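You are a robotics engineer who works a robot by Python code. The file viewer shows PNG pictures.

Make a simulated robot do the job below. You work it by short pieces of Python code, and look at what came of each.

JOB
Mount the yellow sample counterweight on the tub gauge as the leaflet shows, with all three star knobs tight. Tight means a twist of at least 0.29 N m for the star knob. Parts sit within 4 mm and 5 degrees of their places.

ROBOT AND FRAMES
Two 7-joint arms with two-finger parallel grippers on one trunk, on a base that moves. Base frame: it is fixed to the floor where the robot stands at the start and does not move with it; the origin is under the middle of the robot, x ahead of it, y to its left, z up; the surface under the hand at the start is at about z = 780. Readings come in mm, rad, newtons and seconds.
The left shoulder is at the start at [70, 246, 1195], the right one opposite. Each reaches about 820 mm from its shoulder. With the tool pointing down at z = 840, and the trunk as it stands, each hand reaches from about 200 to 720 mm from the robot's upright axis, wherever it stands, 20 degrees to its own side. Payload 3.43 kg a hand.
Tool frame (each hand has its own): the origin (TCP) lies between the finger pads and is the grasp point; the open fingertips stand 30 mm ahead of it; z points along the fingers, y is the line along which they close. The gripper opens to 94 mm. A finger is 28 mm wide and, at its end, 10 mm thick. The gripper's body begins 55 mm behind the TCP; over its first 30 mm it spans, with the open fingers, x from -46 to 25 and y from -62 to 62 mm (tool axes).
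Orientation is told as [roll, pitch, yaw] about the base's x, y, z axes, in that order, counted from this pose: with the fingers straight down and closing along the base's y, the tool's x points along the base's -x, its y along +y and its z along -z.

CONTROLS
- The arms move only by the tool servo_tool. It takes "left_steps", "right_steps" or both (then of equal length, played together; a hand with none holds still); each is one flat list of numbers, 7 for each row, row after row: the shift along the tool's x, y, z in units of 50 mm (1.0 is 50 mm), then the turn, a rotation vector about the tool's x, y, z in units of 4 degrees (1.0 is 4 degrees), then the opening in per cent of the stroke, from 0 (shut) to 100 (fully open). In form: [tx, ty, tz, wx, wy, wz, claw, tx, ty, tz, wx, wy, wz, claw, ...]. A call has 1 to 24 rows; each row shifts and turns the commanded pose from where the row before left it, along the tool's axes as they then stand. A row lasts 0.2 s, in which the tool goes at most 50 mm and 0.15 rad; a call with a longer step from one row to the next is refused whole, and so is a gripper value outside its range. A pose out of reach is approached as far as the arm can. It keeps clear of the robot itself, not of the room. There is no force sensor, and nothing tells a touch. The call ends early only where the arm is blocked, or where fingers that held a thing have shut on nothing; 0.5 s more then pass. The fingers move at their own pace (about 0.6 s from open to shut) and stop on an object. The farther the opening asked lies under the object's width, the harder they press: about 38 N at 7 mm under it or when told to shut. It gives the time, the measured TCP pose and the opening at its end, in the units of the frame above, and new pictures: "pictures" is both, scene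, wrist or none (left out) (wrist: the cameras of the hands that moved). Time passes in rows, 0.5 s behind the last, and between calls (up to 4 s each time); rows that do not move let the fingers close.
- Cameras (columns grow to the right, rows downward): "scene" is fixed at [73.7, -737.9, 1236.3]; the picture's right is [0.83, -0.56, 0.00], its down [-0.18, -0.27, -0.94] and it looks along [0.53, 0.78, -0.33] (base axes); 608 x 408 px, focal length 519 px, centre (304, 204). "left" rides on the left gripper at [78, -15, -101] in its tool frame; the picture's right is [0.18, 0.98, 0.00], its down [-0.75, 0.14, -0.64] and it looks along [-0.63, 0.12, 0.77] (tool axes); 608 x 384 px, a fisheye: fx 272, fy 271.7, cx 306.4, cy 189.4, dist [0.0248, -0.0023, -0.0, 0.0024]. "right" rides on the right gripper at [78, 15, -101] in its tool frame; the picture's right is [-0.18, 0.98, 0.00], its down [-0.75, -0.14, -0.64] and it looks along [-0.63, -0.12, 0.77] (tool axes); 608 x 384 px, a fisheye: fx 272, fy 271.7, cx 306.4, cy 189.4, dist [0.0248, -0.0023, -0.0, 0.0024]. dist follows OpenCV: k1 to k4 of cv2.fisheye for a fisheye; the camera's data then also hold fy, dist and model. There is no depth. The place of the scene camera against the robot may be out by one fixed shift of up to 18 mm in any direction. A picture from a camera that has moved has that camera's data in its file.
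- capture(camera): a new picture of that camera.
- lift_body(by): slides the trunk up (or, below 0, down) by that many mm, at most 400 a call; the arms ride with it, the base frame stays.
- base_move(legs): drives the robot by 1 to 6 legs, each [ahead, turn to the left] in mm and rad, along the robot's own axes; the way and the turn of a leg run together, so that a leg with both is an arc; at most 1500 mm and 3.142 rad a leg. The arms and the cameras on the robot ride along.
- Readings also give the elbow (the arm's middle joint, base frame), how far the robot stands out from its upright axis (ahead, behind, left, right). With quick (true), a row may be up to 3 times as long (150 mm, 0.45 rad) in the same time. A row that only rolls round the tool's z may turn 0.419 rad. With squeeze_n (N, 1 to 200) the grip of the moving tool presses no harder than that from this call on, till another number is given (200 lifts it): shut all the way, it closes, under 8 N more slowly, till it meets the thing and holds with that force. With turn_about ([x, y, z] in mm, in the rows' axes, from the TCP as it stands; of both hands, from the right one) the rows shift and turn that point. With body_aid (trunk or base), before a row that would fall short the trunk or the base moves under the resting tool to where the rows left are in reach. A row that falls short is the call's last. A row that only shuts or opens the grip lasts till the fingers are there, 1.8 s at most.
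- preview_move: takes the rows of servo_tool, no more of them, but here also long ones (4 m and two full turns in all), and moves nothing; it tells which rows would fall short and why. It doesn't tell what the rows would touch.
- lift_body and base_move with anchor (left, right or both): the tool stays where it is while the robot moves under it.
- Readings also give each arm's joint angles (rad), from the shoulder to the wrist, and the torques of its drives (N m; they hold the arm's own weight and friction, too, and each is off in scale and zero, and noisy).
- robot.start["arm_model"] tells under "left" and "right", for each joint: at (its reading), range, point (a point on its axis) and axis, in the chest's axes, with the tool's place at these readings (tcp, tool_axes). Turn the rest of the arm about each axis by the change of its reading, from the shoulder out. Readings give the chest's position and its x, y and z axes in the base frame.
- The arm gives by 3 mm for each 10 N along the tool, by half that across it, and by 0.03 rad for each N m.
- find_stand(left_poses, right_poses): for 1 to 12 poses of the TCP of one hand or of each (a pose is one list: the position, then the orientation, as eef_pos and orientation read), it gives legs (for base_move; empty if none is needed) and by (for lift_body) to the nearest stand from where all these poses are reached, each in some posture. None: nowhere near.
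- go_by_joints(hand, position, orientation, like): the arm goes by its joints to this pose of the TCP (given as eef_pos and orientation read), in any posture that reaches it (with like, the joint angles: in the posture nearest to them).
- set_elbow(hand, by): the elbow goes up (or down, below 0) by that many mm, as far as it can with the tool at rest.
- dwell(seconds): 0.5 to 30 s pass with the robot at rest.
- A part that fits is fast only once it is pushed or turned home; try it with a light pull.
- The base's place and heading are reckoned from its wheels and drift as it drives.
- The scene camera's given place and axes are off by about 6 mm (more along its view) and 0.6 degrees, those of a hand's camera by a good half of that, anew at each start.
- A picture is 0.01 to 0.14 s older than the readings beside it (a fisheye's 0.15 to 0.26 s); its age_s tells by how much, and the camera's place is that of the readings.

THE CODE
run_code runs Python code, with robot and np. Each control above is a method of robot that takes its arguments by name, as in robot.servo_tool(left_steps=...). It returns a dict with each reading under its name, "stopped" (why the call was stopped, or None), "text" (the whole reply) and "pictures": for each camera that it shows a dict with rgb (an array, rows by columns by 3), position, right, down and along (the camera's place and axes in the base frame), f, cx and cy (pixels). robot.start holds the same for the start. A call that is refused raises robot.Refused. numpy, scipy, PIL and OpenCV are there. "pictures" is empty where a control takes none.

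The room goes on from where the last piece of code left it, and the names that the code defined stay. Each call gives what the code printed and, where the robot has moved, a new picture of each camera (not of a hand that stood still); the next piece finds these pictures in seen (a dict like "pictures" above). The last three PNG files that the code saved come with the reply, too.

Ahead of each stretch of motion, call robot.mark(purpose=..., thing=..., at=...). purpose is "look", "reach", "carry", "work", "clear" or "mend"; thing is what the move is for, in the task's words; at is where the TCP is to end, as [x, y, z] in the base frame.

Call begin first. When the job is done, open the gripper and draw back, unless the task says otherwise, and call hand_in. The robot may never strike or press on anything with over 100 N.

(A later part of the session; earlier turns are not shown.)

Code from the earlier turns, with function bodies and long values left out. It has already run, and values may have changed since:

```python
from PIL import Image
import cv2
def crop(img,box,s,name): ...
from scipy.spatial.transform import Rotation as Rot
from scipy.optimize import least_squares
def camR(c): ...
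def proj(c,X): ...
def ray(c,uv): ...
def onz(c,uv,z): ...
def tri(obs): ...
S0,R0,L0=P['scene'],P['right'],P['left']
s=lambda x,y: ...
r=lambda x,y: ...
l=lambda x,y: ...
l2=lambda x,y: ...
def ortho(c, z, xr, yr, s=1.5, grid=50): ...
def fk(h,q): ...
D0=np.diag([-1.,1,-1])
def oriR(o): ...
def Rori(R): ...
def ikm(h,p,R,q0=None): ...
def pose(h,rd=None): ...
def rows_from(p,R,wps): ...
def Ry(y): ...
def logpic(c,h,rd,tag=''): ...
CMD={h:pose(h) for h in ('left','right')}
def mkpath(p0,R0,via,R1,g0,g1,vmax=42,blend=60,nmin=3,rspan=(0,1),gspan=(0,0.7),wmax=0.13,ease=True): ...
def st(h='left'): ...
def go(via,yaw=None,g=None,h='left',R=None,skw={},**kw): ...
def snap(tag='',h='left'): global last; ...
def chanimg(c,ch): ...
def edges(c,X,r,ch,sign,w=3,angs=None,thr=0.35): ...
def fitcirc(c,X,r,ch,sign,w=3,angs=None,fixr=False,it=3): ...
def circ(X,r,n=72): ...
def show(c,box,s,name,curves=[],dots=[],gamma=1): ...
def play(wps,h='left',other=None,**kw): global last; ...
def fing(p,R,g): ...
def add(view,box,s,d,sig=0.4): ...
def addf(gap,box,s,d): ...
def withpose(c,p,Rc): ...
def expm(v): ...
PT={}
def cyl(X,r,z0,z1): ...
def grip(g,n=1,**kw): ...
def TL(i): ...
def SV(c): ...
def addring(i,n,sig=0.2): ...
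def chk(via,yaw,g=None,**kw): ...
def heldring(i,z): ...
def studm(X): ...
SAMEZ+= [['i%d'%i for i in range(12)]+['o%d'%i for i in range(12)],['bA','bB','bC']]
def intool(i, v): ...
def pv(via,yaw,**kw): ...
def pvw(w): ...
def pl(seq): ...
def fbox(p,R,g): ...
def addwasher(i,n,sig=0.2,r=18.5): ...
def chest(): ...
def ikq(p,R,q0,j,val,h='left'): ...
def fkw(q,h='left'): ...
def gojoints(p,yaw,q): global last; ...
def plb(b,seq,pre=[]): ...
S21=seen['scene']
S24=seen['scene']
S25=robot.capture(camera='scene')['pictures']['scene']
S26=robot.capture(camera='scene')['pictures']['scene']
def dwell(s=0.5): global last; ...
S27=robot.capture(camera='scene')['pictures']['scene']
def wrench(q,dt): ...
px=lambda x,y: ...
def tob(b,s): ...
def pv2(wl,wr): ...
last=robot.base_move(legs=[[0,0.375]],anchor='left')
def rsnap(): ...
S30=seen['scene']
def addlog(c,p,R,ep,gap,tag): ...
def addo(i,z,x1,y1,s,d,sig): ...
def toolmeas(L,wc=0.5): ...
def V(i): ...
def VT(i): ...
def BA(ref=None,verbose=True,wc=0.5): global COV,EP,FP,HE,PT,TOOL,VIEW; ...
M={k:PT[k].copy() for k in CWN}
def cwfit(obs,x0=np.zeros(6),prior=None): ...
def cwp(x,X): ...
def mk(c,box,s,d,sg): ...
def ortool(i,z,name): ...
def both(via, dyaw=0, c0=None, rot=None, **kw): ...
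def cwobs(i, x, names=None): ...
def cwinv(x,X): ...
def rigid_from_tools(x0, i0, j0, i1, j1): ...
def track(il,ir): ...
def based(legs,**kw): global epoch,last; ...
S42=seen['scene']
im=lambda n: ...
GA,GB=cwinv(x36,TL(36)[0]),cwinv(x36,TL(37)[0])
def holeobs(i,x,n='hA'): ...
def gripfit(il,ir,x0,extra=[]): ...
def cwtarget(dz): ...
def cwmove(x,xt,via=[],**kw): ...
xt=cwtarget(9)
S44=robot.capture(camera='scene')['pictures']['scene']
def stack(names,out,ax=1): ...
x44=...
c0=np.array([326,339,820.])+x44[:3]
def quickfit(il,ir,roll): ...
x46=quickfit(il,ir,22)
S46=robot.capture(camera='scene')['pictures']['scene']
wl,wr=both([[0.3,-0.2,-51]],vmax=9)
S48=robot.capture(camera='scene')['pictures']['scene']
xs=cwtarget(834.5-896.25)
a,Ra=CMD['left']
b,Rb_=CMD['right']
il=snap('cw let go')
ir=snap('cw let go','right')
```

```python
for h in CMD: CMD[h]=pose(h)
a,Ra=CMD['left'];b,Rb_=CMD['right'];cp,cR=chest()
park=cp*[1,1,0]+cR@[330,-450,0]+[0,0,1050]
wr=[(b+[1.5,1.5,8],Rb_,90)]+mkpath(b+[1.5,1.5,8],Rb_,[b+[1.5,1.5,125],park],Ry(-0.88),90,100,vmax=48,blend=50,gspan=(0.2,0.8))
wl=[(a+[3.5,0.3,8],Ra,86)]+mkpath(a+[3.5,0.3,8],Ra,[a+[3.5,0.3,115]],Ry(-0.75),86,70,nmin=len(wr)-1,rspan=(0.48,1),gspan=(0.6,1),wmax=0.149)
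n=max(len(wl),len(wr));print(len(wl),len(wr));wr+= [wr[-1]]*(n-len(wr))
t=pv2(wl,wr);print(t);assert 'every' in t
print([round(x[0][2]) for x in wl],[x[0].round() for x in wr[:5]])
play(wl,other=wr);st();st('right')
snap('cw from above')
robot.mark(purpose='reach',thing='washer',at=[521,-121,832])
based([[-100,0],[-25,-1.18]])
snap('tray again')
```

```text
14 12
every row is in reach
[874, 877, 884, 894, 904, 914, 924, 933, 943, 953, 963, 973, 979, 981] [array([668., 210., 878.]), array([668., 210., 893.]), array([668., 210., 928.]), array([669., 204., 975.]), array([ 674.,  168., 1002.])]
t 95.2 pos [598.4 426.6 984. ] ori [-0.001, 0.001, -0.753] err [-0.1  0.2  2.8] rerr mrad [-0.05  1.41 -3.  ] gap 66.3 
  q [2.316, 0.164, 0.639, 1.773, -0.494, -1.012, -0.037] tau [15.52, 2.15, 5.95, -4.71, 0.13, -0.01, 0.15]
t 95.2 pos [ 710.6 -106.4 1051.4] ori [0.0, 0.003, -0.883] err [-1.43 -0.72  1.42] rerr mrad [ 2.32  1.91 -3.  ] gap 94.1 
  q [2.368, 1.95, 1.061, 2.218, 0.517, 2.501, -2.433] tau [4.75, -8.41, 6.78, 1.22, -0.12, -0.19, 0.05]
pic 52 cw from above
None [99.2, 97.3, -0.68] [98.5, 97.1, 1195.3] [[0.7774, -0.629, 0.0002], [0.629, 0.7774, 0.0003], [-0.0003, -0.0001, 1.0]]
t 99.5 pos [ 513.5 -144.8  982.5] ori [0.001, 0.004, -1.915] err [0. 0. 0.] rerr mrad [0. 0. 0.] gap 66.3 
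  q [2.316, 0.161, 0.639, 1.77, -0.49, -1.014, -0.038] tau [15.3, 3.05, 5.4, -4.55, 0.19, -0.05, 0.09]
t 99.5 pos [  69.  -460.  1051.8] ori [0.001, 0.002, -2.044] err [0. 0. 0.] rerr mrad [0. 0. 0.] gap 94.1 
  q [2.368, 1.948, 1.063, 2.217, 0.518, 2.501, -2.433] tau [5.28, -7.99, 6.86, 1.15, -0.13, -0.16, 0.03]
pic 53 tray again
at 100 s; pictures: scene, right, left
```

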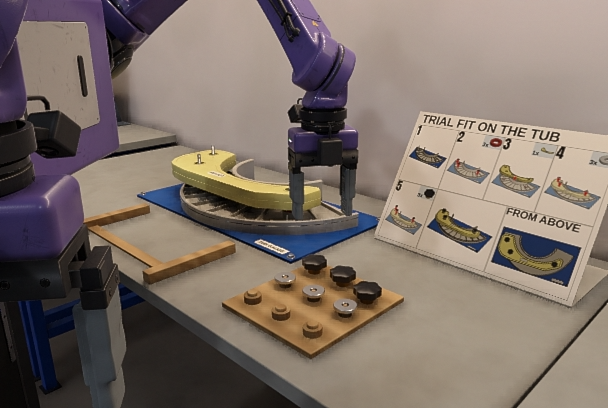

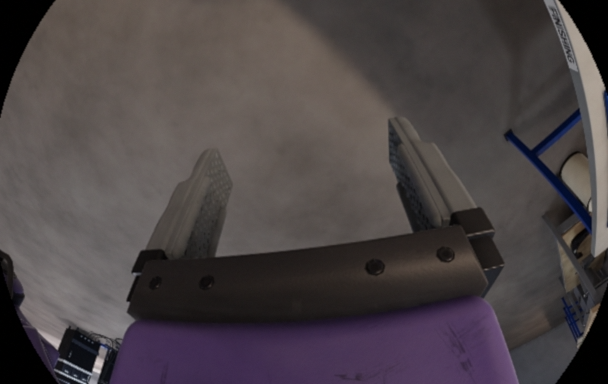

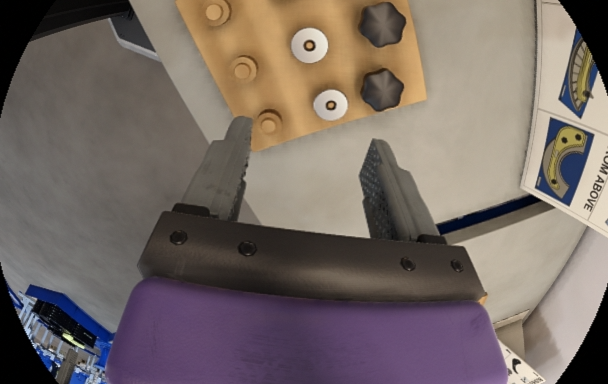

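```python
S53=seen['scene']
show(V(53),(180,0,440,160),5.5,'a.png',curves=[[PT[k]] for k in ('t2','t3','w2','w3','k2','k3')])
X=PT['w1']
show(V(17),(440,55,525,140),10,'t1.bmp',curves=[circ(X,19),circ(X-[0,0,5],19),circ(X,6)],gamma=.8)
X=PT['w3']
show(V(12),(395,60,480,145),10,'t2.bmp',curves=[circ(X,19),circ(X-[0,0,5],19),circ(X,6)],gamma=.8)
stack(['t1.bmp','t2.bmp'],'b.png')
src=np.float32([[420,111],[640,140],[572,307],[374,238]])
Hm=cv2.getPerspectiveTransform(src,np.float32([[0,0],[1400,0],[1400,1000],[0,1000]]))
av=np.mean([np.asarray(s['rgb']).astype(np.float32) for s in (S0,S21,S24,S25,S26,S27,S30,S42,S44,S46,S48,S53)],0)
Image.fromarray(np.clip(cv2.warpPerspective(av,Hm,(1400,1000),flags=cv2.INTER_LANCZOS4),0,255).astype(np.uint8)).save('c.png')
```

```text
at 100 s; pictures: a.png, b.png, c.png
```

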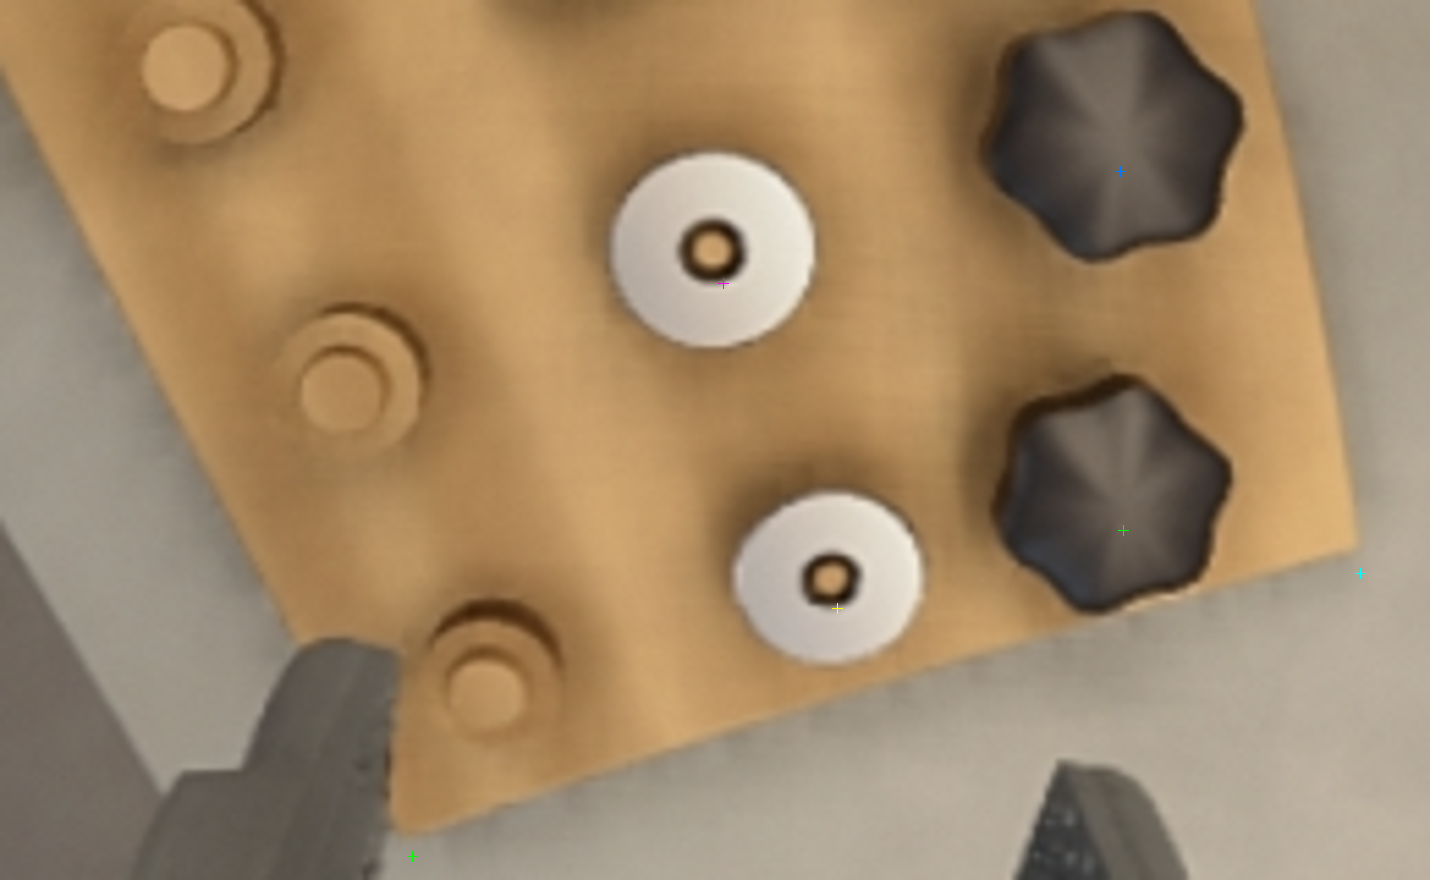

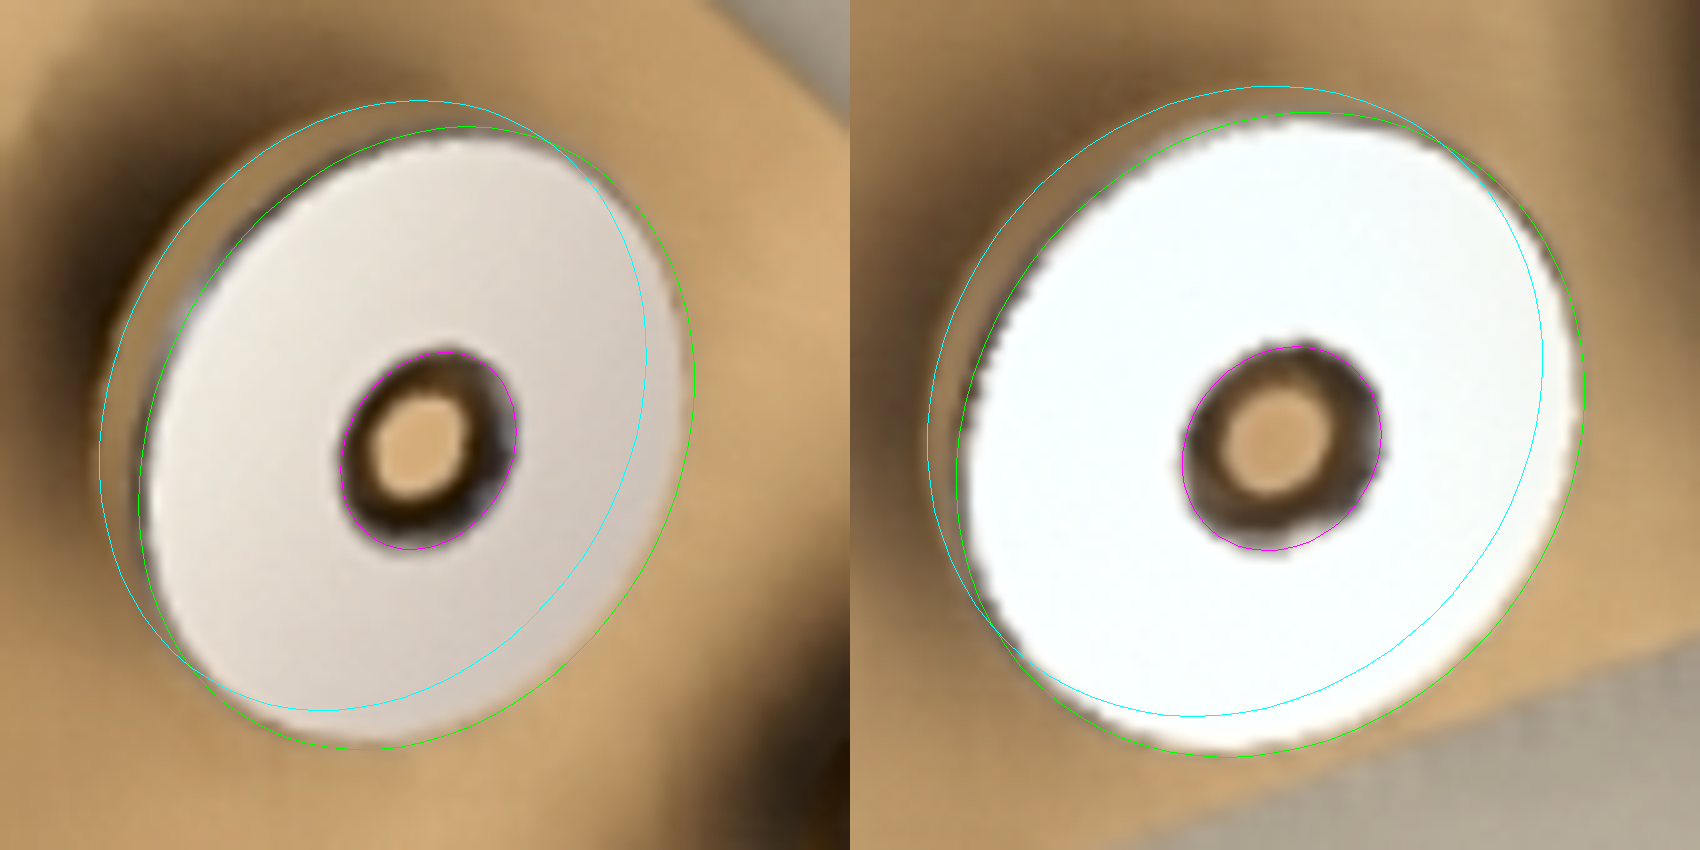

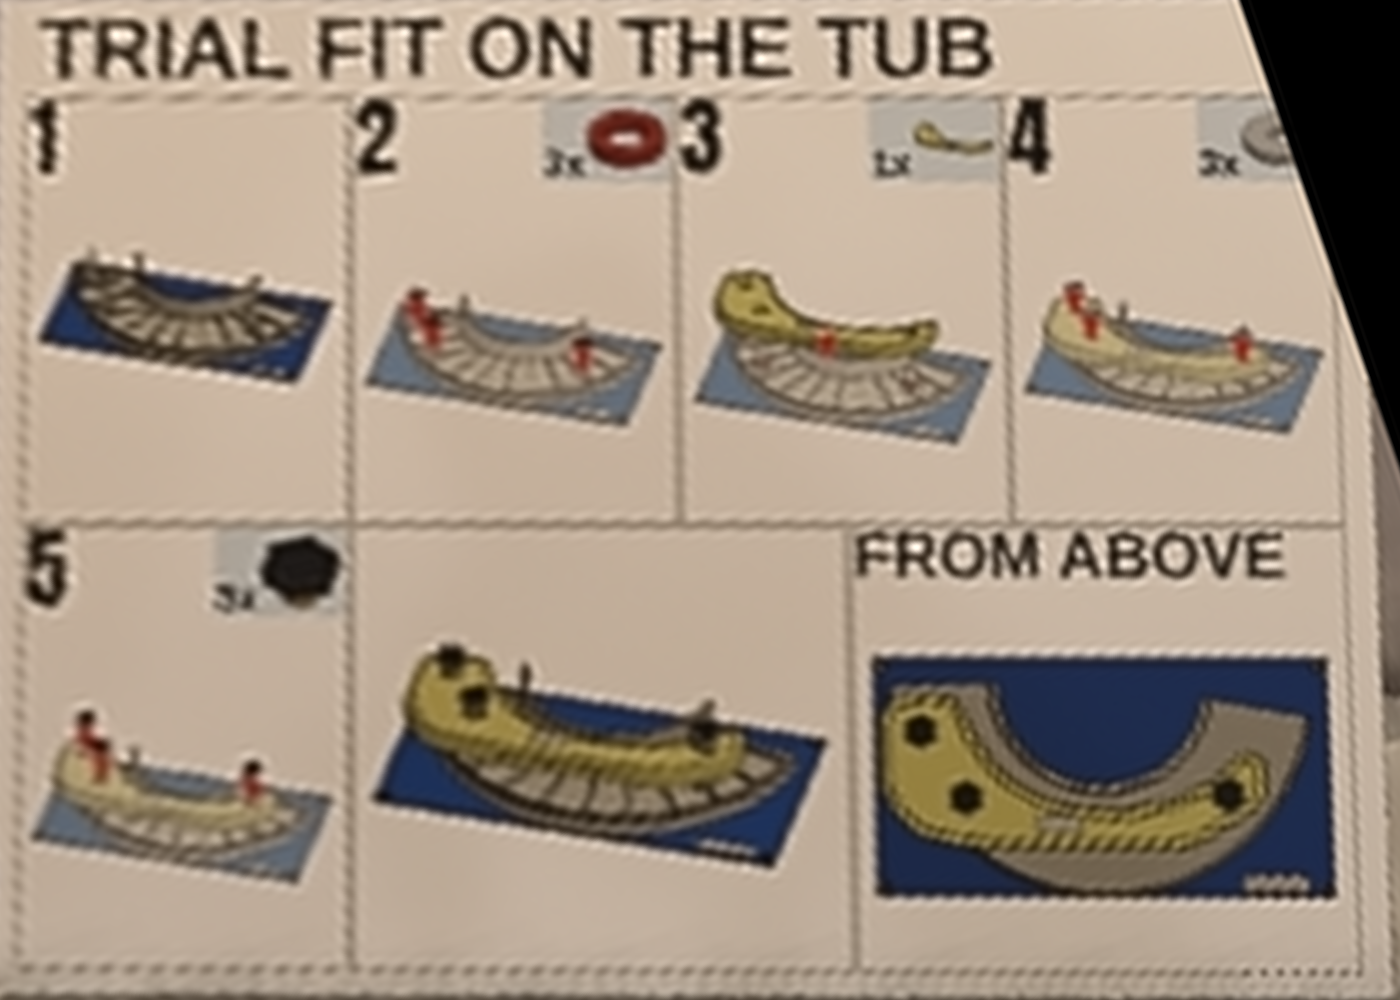

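```python
add(53,(180,0),5.5,dict(w2=(712,251,.2),w3=(831,580,.2),t3=(1360,548),t2=(411,836,.6),k2=(1116,139,.5),k3=(1120,503,.5)),0.35)
BA(verbose=['A','B','C','w1','w2','w3','k1','k2','k3'])
def sync(i,g=0.6):
    p,R=TL(i);a,Ra=CMD['left']
    CMD['left']=(a+g*(p-a),expm(0.5*g*Rot.from_matrix(R@Ra.T).as_rotvec())@Ra)
sync(53,1)
def heldwasher(i,z,x0=[0,0]):
    c=VT(i)
    X,r_,E,e=fitcirc(c,[x0[0],x0[1],z],6.2,'B',1,w=2.5)
    X2,r2,E2,e2=fitcirc(c,X,18.4,'B',-1,w=1.5,angs=list(range(-60,61,5))+list(range(120,241,5)))
    print('washer',i,X,round(r_,2),round(e,2),X2,round(r2,2),round(e2,2));return X,X2,[E,E2]
W=PT['w3'];tg=np.array([W[0],W[1],W[2]+23.2])
via=[tg+[0,0,55],tg]
chk(via,-2.35,vmax=36)
robot.mark(purpose='reach',thing='washer',at=list(tg))
go(via,-2.35,g=56,vmax=36,rspan=(0,0.7),gspan=(0,0.5),blend=25)
i=snap('w3 down');print(TL(i)[0],tg)
X,X2,E=heldwasher(i,W[2]-TL(i)[0][2])
show(V(i),(225,85,400,215),8,'a.png',dots=E,gamma=.7)
```

```text
chi2 333.6 n 466 HE [  78.58  -16.74 -104.34] [-0.31  8.19 -0.34 -0.31  0.62  0.41] R [ 78.74  15.54 -98.43] [-3.1   2.31  0.27] EP {0: array([-0.79,  2.52, -4.36]), 1: array([ -1.25,   3.84, -10.64]), 2: array([1.3 , 3.61, 0.94]), 3: array([0.96, 2.15, 8.85]), 4: array([-1.36,  4.36,  3.64])}
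0 [ 0.36 -0.16  0.83  0.15 -0.96 -0.09] rms 0.45 [('i9', [-0.3, 2.0])]
44 [ 0.06  0.28 -0.38 -0.07  0.17  0.65] rms 0.31 []
45 [-0.06 -0.04  0.28 -0.66  0.17 -0.97] rms 0.36 []
53 [ 0.01 -0.01 -0.03  0.01  0.28  0.06] rms 0.4 []
A [682.28 205.54 896.29] [1.24 0.82 0.55]
B [610.3  554.17 896.29] [2.16 0.73 0.56]
C [686.99 629.76 896.25] [2.38 0.86 0.57]
w1 [507.69 -41.9  805.72] [0.68 0.64 0.48]
w2 [ 520.52 -110.68  805.81] [0.59 0.63 0.49]
w3 [ 533.62 -179.65  805.81] [0.59 0.65 0.5 ]
k1 [580.95 -26.8  813.29] [1.08 0.83 0.76]
k2 [594.02 -96.54 813.27] [0.76 0.73 0.76]
k3 [ 591.23 -166.64  813.29] [0.77 0.73 0.76]
7 every row is in reach
t 101.4 pos [ 534.8 -180.7  828.4] ori [0.001, 0.001, -2.351] err [ 1.18 -1.05 -0.61] rerr mrad [ 0.01 -1.41 -1.  ] gap 51.5 
  q [1.843, 0.054, 0.627, 1.419, -0.752, -0.887, -0.468] tau [16.94, 0.88, 5.54, -3.55, 0.14, 0.14, 0.16]
pic 54 w3 down
[ 533.51 -180.77  829.41] [ 533.62 -179.65  829.01]
washer 54 [ -1.89   0.05 -23.6 ] 5.64 0.19 [ -1.8   -0.02 -23.6 ] 18.61 0.1
at 101 s; pictures: scene, left, a.png
```

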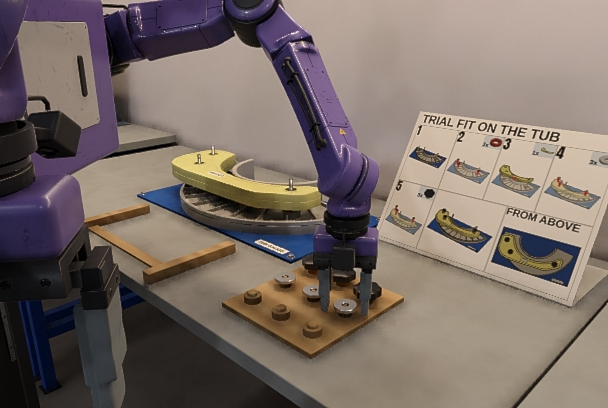

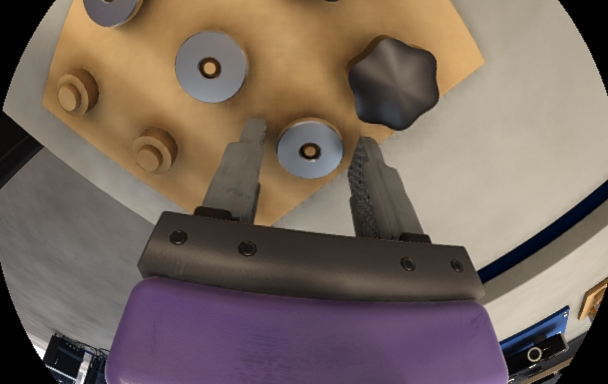

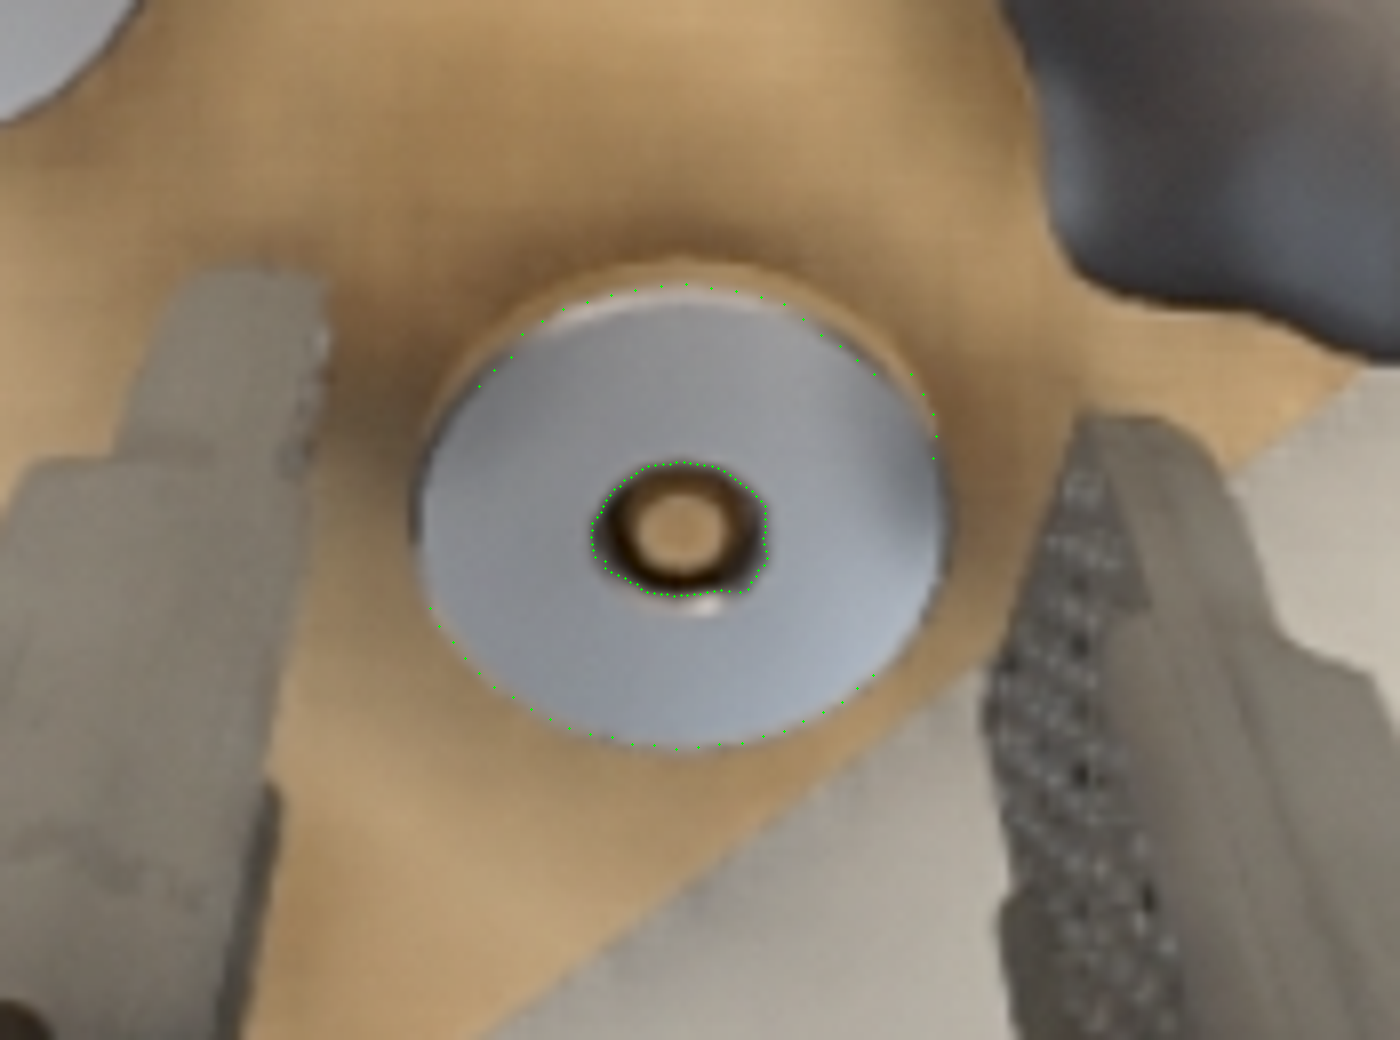

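```python
def addw(i,n,sig=0.25):
    c=V(i);X,r_,E,e=fitcirc(c,PT[n],6.2,'B',1,w=3);X,r_,E,e=fitcirc(c,X,18.5,'B',-1,w=1.5);print(i,n,X,round(r_,2),round(e,2))
    add(i,(0,0),1,{n:proj(c,X)[0]},sig)
addw(54,'w3');addw(54,'w2');add(54,(0,0),1,dict(t3=(485,63.5),t1=(42,104)),0.8)
sync(54)
grip(0);i=snap('w3 gripped');addw(i,'w2')
BA(verbose=['w3','C'])
zw=PT['w3'][2]-TL(i)[0][2];X,hw,E=heldwasher(i,zw,X)
assert 33<last['left_finger_gap']<39
p=CMD['left'][0].copy();yaw=-0.5;C=PT['C'];tg=C-Ry(yaw)@D0@hw
via=[[p[0],p[1],890],[640,40,962],[665,340,978],tg+[0,0,52]]
chk(via,yaw,vmax=49,rspan=(0.07,1))
robot.mark(purpose='carry',thing='washer',at=list(tg+[0,0,-13]))
go(via,yaw,vmax=49,rspan=(0.07,1),blend=35)
i=snap('w3 above C');print(TL(i)[0])
X,hw,E=heldwasher(i,zw,X)
show(V(i),(200,30,420,200),6.5,'a.png',dots=E,curves=[circ(C,4),circ(C-[0,0,22],13.5)],gamma=.9)
```

```text
54 w3 [ 534.5  -179.95  805.81] 18.12 0.15
54 w2 [ 522.17 -112.    805.81] 18.28 0.16
t 101.9 pos [ 534.2 -179.8  827.7] ori [0.001, 0.001, -2.351] err [ 0.65  0.52 -1.55] rerr mrad [ 0.06 -0.99 -0.8 ] gap 36.1 
  q [1.843, 0.054, 0.625, 1.421, -0.754, -0.885, -0.468] tau [17.95, 1.6, 5.45, -2.88, 0.09, 0.09, 0.14]
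pic 55 w3 gripped
55 w2 [ 521.23 -111.29  805.81] 18.6 0.2
chi2 353.7 n 476 HE [  78.54  -16.77 -104.3 ] [-0.48  8.18 -0.41 -0.32  0.6   0.47] R [ 78.63  15.5  -98.35] [-3.31  2.69  0.3 ] EP {0: array([-0.25,  2.68, -5.99]), 1: array([ -0.76,   4.08, -12.31]), 2: array([ 1.74,  3.83, -0.71]), 3: array([1.48, 2.34, 7.36]), 4: array([-0.77,  4.49,  2.24])}
0 [ 0.36 -0.16  0.76  0.16 -0.96 -0.11] rms 0.45 [('i9', [-0.3, 2.0])]
53 [ 0.2  -0.5  -0.06 -0.4   0.11 -0.43] rms 0.43 []
54 [-0.17  0.59  1.51  0.25 -0.2   0.49] rms 0.5 []
55 [-0.02 -0.07  0.01 -0.01  0.    0.01] rms 0.01 []
w3 [ 533.83 -180.32  805.49] [0.35 0.41 0.49]
C [688.55 628.91 896.12] [1.81 0.66 0.57]
washer 55 [ -0.78   0.05 -23.43] 5.75 0.16 [ -0.82   0.23 -23.43] 18.91 0.15
21 every row is in reach
t 107.4 pos [689.9 629.1 970.2] ori [-0.003, -0.002, -0.502] err [ 0.74  0.79 -1.35] rerr mrad [-3.59 -0.31 -2.  ] gap 35.9 
  q [2.667, 0.925, -1.372, 1.237, 0.693, -1.133, -1.185] tau [3.6, -17.81, -1.58, -6.56, 0.1, 0.1, 0.09]
pic 56 w3 above C
[690.29 629.22 969.96]
washer 56 [ -0.93   0.06 -23.43] 6.66 0.17 [ -1.96  -0.43 -23.43] 17.96 0.15
at 107 s; pictures: scene, left, a.png
```

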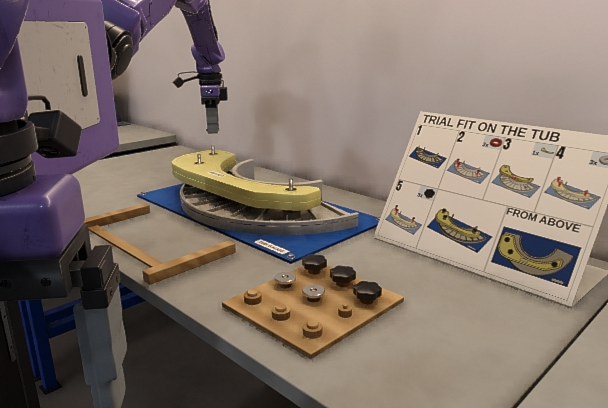

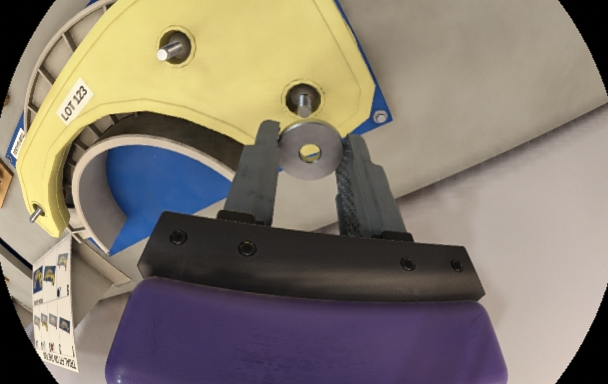

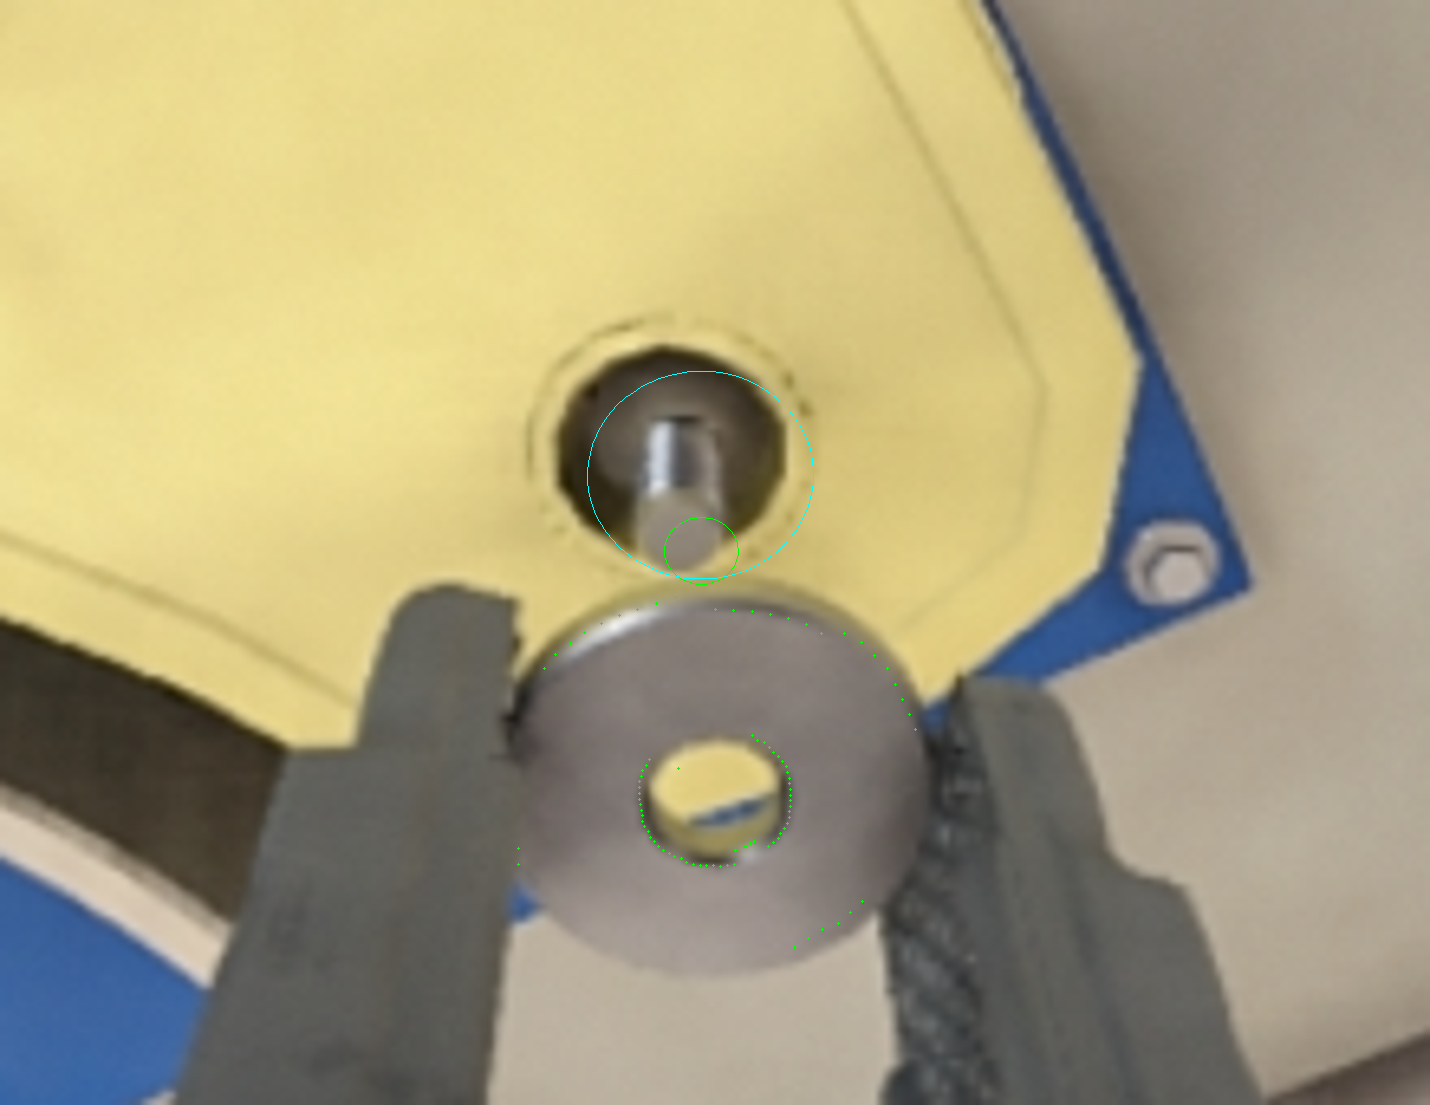

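```python
hw=np.array([-0.85,0.12,zw])
show(V(56),(140,15,215,80),10,'t1.bmp',curves=[circ(PT['B'],4)])
show(V(56),(10,180,85,245),10,'t2.bmp',curves=[circ(PT['A'],4)])
stack(['t1.bmp','t2.bmp'],'a.png')
show(V(56),(270,70,340,130),14,'b.png',gamma=1.3)
show(V(52),(200,0,608,300),3.5,'c.png',curves=[circ(PT['A'],4)])
```

```text
at 107 s; pictures: a.png, b.png, c.png
```

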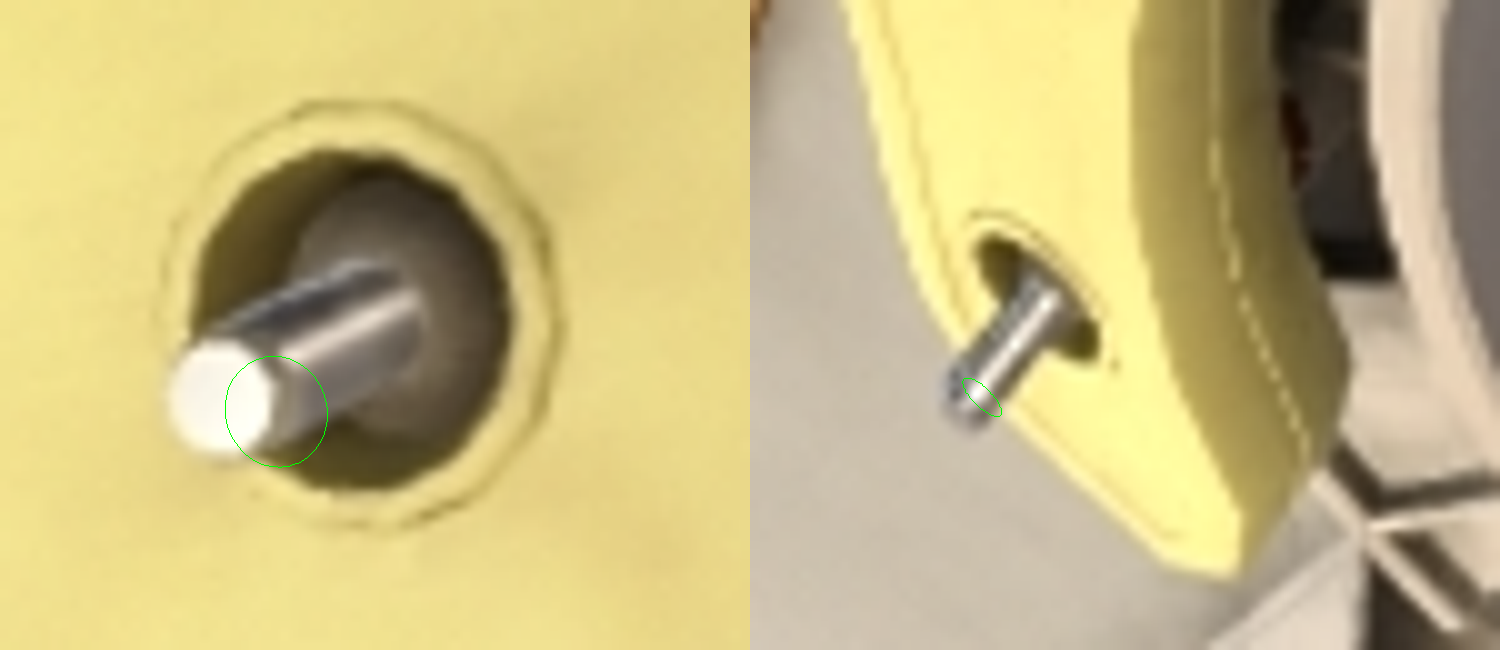

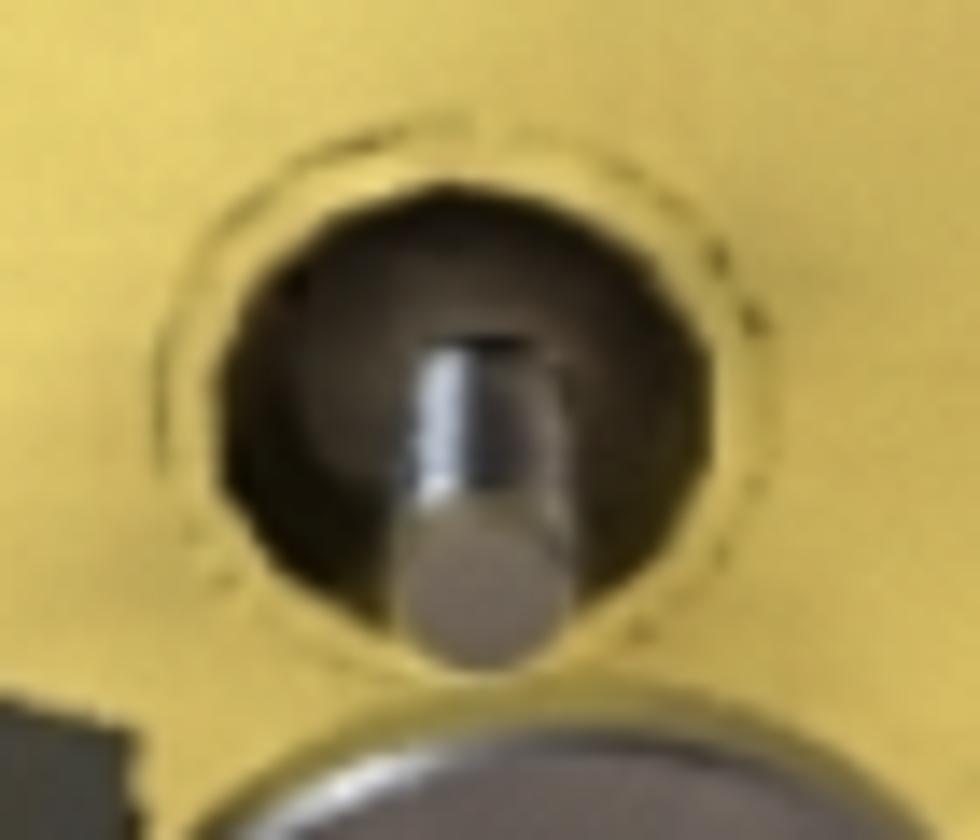

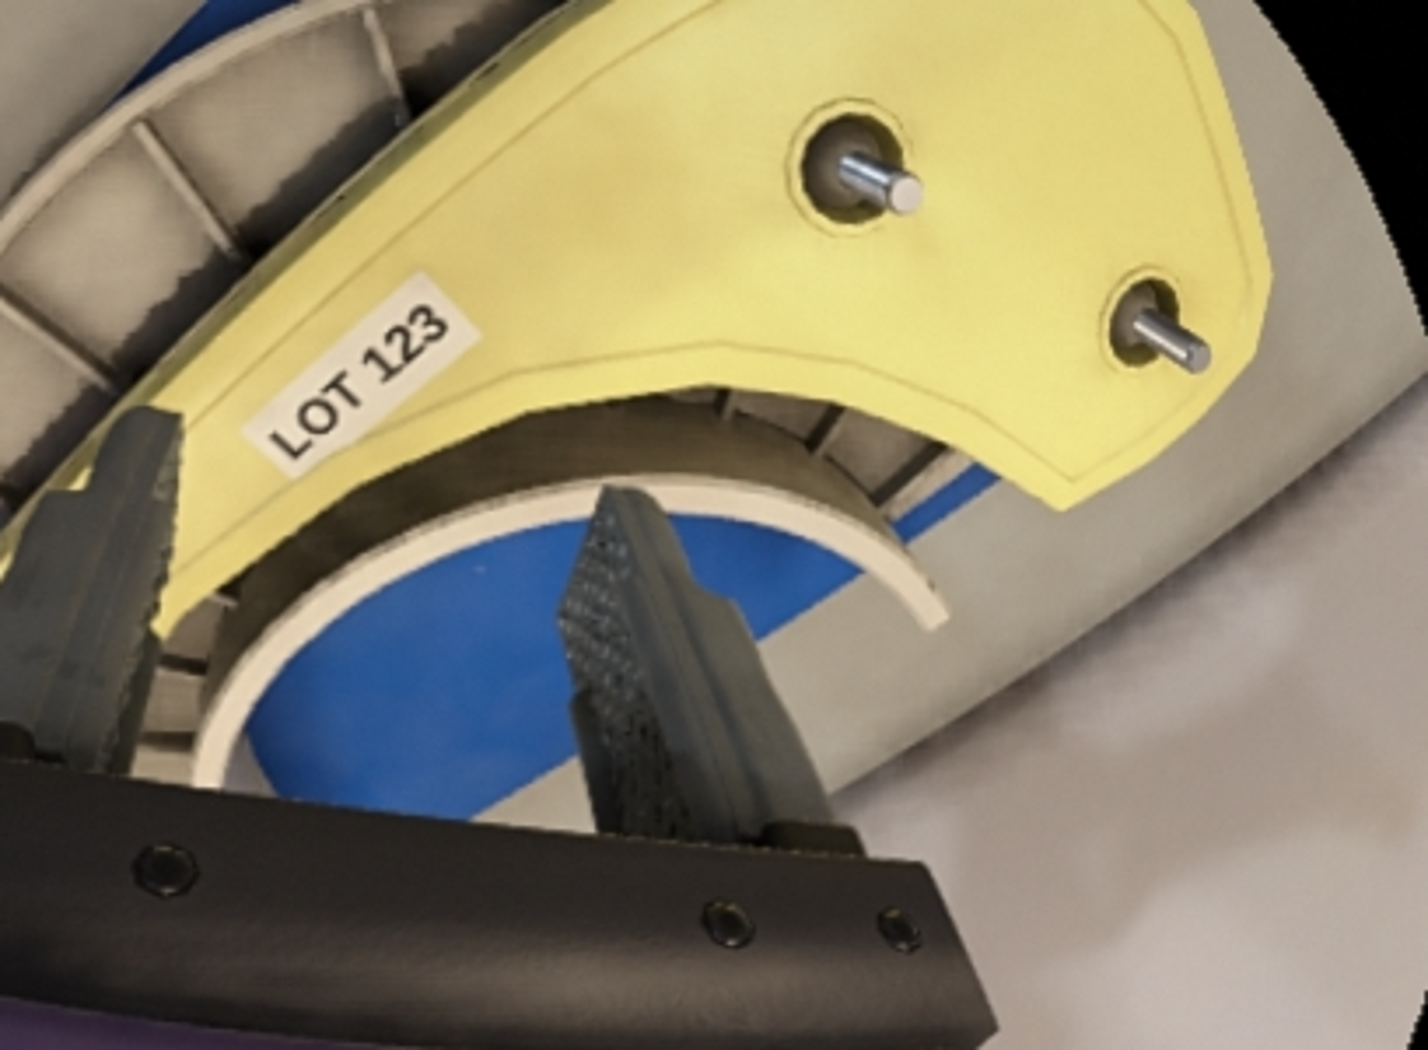

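```python
for k in 'ABC': PT['g'+k]=PT[k]-[0,0,22]
SAMEZ.append(['gA','gB','gC'])
add(56,(140,15),10,dict(B=(221,397),gB=(352,320)),0.2)
add(56,(10-75,180),10,dict(A=(964,405),gA=(1038,298)),0.45)
add(56,(270,70),14,dict(C=(484,600),gC=(466,418)),0.2)
add(56,(200,30),6.5,dict(g5=(1143,364),g4=(1101,571),pl4=(1255,587)),0.4)
add(52,(200,0),3.5,dict(B=(906,194),gB=(852,168),C=(1199,356),gC=(1145,323),g5=(1274,273,.7),g4=(1254,359,.7),g3=(1061,513),wall2=(929,632,.6)),0.35)
X,r_,E,e=fitcirc(V(51),cwp(xs,M['hA'])-[0,3,0],13.5,'g',1,w=2.2)
BA(verbose=['A','B','C','gA','gB','gC'])
print([PT['g'+k]-PT[k] for k in 'ABC'])
sync(56,1)
d=PT['C']-intool(56,hw);print(d)
tg=CMD['left'][0]+d+[0,0,8.5]
go([tg],vmax=18)
i=snap('w3 at tip');print(TL(i)[0],PT['C']-intool(i,hw))
def heldc(i,X,r,dz=0):
    p,R=TL(i);return p+circ(np.array(X)+[0,0,dz],r)@(R@D0).T
show(V(i),(265,110,355,190),12,'a.png',curves=[circ(PT['C'],4),heldc(i,hw,5.8),heldc(i,hw,5.8,-5.5)],gamma=.8)
show(V(i),(120,0,440,190),4.5,'b.png',curves=[[PT[k]] for k in ('B','gB','g4','g5','pl4')])
show(V(i),(265,110,355,190),12,'c.png',gamma=.8)
```

```text
chi2 394.9 n 494 HE [  78.54  -16.85 -104.34] [-1.    8.33 -0.57 -0.32  0.62  0.44] R [ 78.73  15.51 -98.49] [-3.95  2.87  0.92] EP {0: array([-0.61,  0.19, -2.46]), 1: array([-1.26,  1.84, -9.07]), 2: array([1.37, 1.15, 2.8 ]), 3: array([ 1.22, -0.38, 11.25]), 4: array([-1.2 ,  0.84,  6.95])}
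0 [ 0.33 -0.21  0.82  0.05 -1.01 -0.27] rms 0.45 [('i9', [-0.3, 2.0])]
54 [-0.19  0.29  1.64  0.28 -0.11  1.  ] rms 0.54 []
55 [-0.12 -0.36  0.05 -0.03  0.02  0.07] rms 0.03 []
56 [ 0.17  1.2  -1.24  0.86 -0.46 -0.7 ] rms 0.1 []
A [681.73 204.72 896.73] [0.44 0.49 0.52]
B [609.13 552.77 896.87] [0.5  0.42 0.54]
C [685.79 628.73 896.71] [0.57 0.44 0.55]
gA [681.39 199.7  872.78] [0.98 2.47 0.72]
gB [608.21 551.93 872.74] [0.51 0.46 0.7 ]
gC [684.95 627.92 872.81] [0.6  0.46 0.71]
[array([ -0.33,  -5.02, -23.95]), array([ -0.92,  -0.84, -24.13]), array([ -0.84,  -0.81, -23.9 ])]
[ -4.01  -2.16 -48.59]
t 108.7 pos [686.6 625.3 929.5] ori [-0.003, -0.002, -0.502] err [ 0.16 -2.96  0.86] rerr mrad [-2.59  0.38 -0.7 ] gap 35.9 
  q [2.63, 0.99, -1.314, 1.246, 0.661, -1.037, -1.218] tau [3.26, -16.67, -1.14, -5.77, 0.17, 0.12, 0.09]
pic 57 w3 at tip
[686.35 625.72 929.7 ] [ 0.11  2.55 -9.55]
Traceback (most recent call last):
  File "code78", line 20, in <module>
    show(V(i),(120,0,440,190),4.5,'b.png',curves=[[PT[k]] for k in ('B','gB','g4','g5','pl4')])
                                                   ~~^^^
KeyError: 'pl4'
at 109 s; pictures: scene, left, a.png
```

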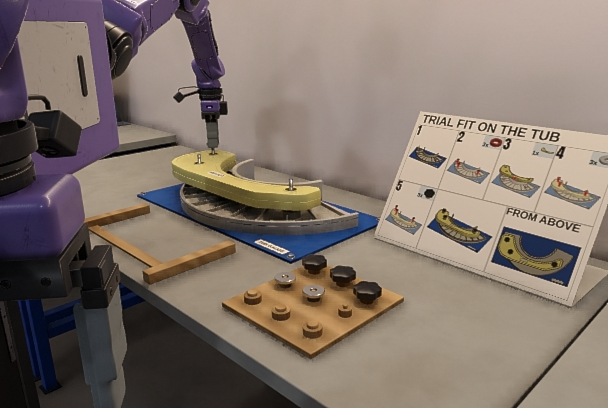

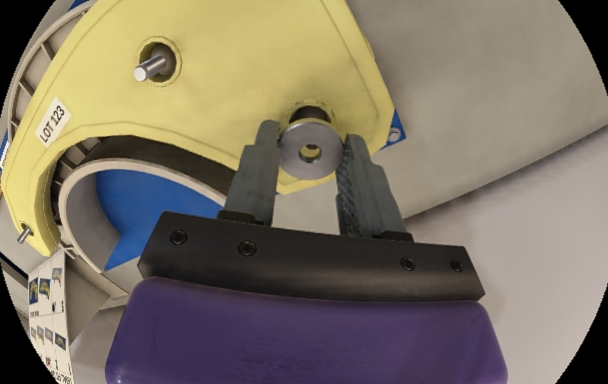

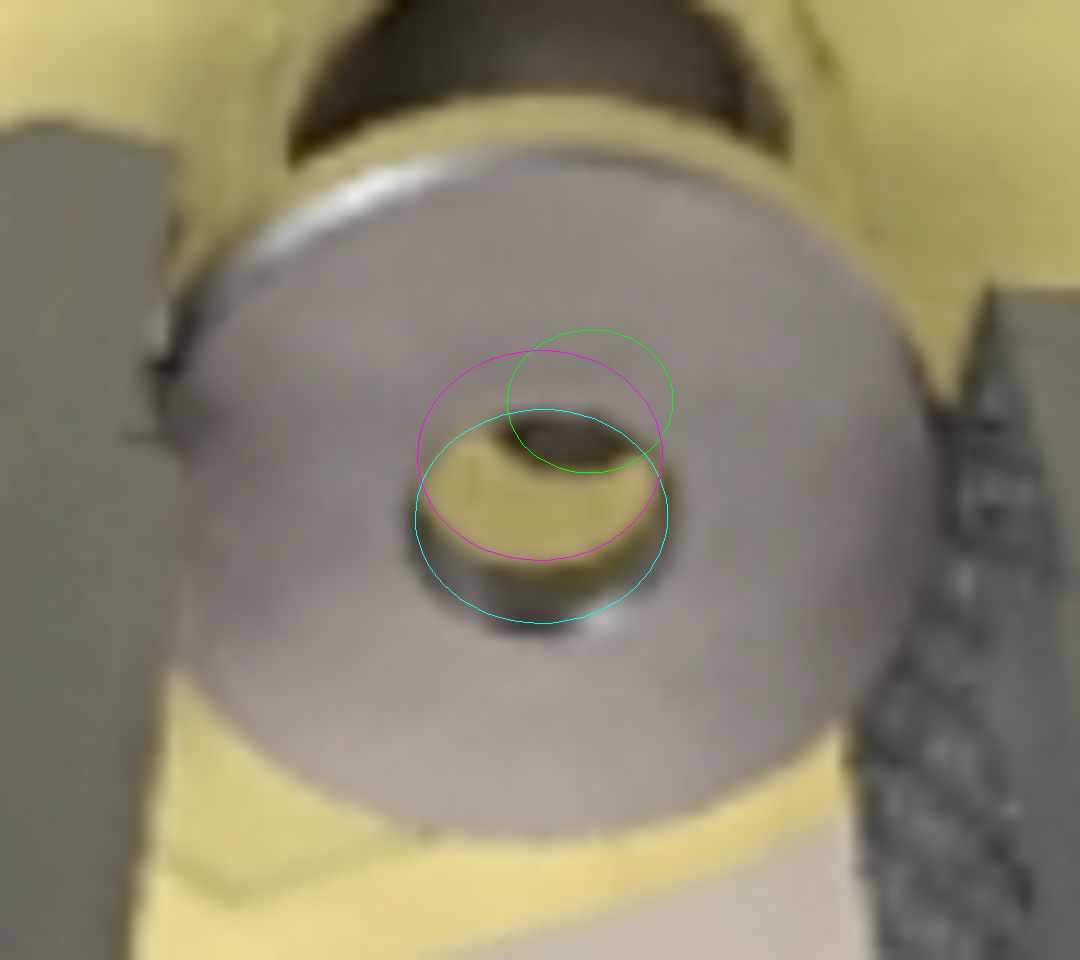

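```python
def studrel(i,n,uv,hx):
    X=onz(V(i),uv,PT[n][2])[0];d=X-intool(i,hx);print('stud - part',d,'in tool',D0@TL(i)[1].T@d);return d
d=studrel(57,'C',np.array([265,110])+np.array([580,403])/12,hw)
p=CMD['left'][0].copy()
play([(p+[d[0],d[1],-1.2],CMD['left'][1],0),(p+[d[0],d[1],-3.2],CMD['left'][1],0)]);st()
i=snap('w3 at tip2');print(TL(i)[0],PT['C']-intool(i,hw))
def tipview(i,n,name='a.png'):
    show(V(i),(280,125,340,180),13,'t1.bmp',curves=[circ(PT[n],4),heldc(i,hw,5.8),circ(np.r_[intool(i,hw)[:2],PT[n][2]],4)],gamma=.8)
    show(V(i),(280,125,340,180),13,'t2.bmp',gamma=.8);stack(['t2.bmp','t1.bmp'],name)
    print('pred centre',(proj(V(i),PT[n])[0]-[280,125])*13,'wanted',(proj(V(i),np.r_[intool(i,hw)[:2],PT[n][2]])[0]-[280,125])*13)
tipview(i,'C')
```

```text
stud - part [ 0.02  2.08 -9.55] in tool [-1.    1.85 -9.55]
t 109.4 pos [686.6 627.9 926.5] ori [-0.003, -0.002, -0.502] err [ 0.13 -2.44  1.06] rerr mrad [-2.59  0.38 -0.7 ] gap 35.9 
  q [2.63, 1.002, -1.314, 1.232, 0.661, -1.038, -1.218] tau [2.9, -17.03, -2.02, -6.11, 0.12, 0.1, 0.08]
pic 58 w3 at tip2
[686.69 628.42 926.46] [-0.21 -0.13 -6.32]
pred centre [385.38 287.36] wanted [389.66 290.51]
at 109 s; pictures: scene, a.png
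```

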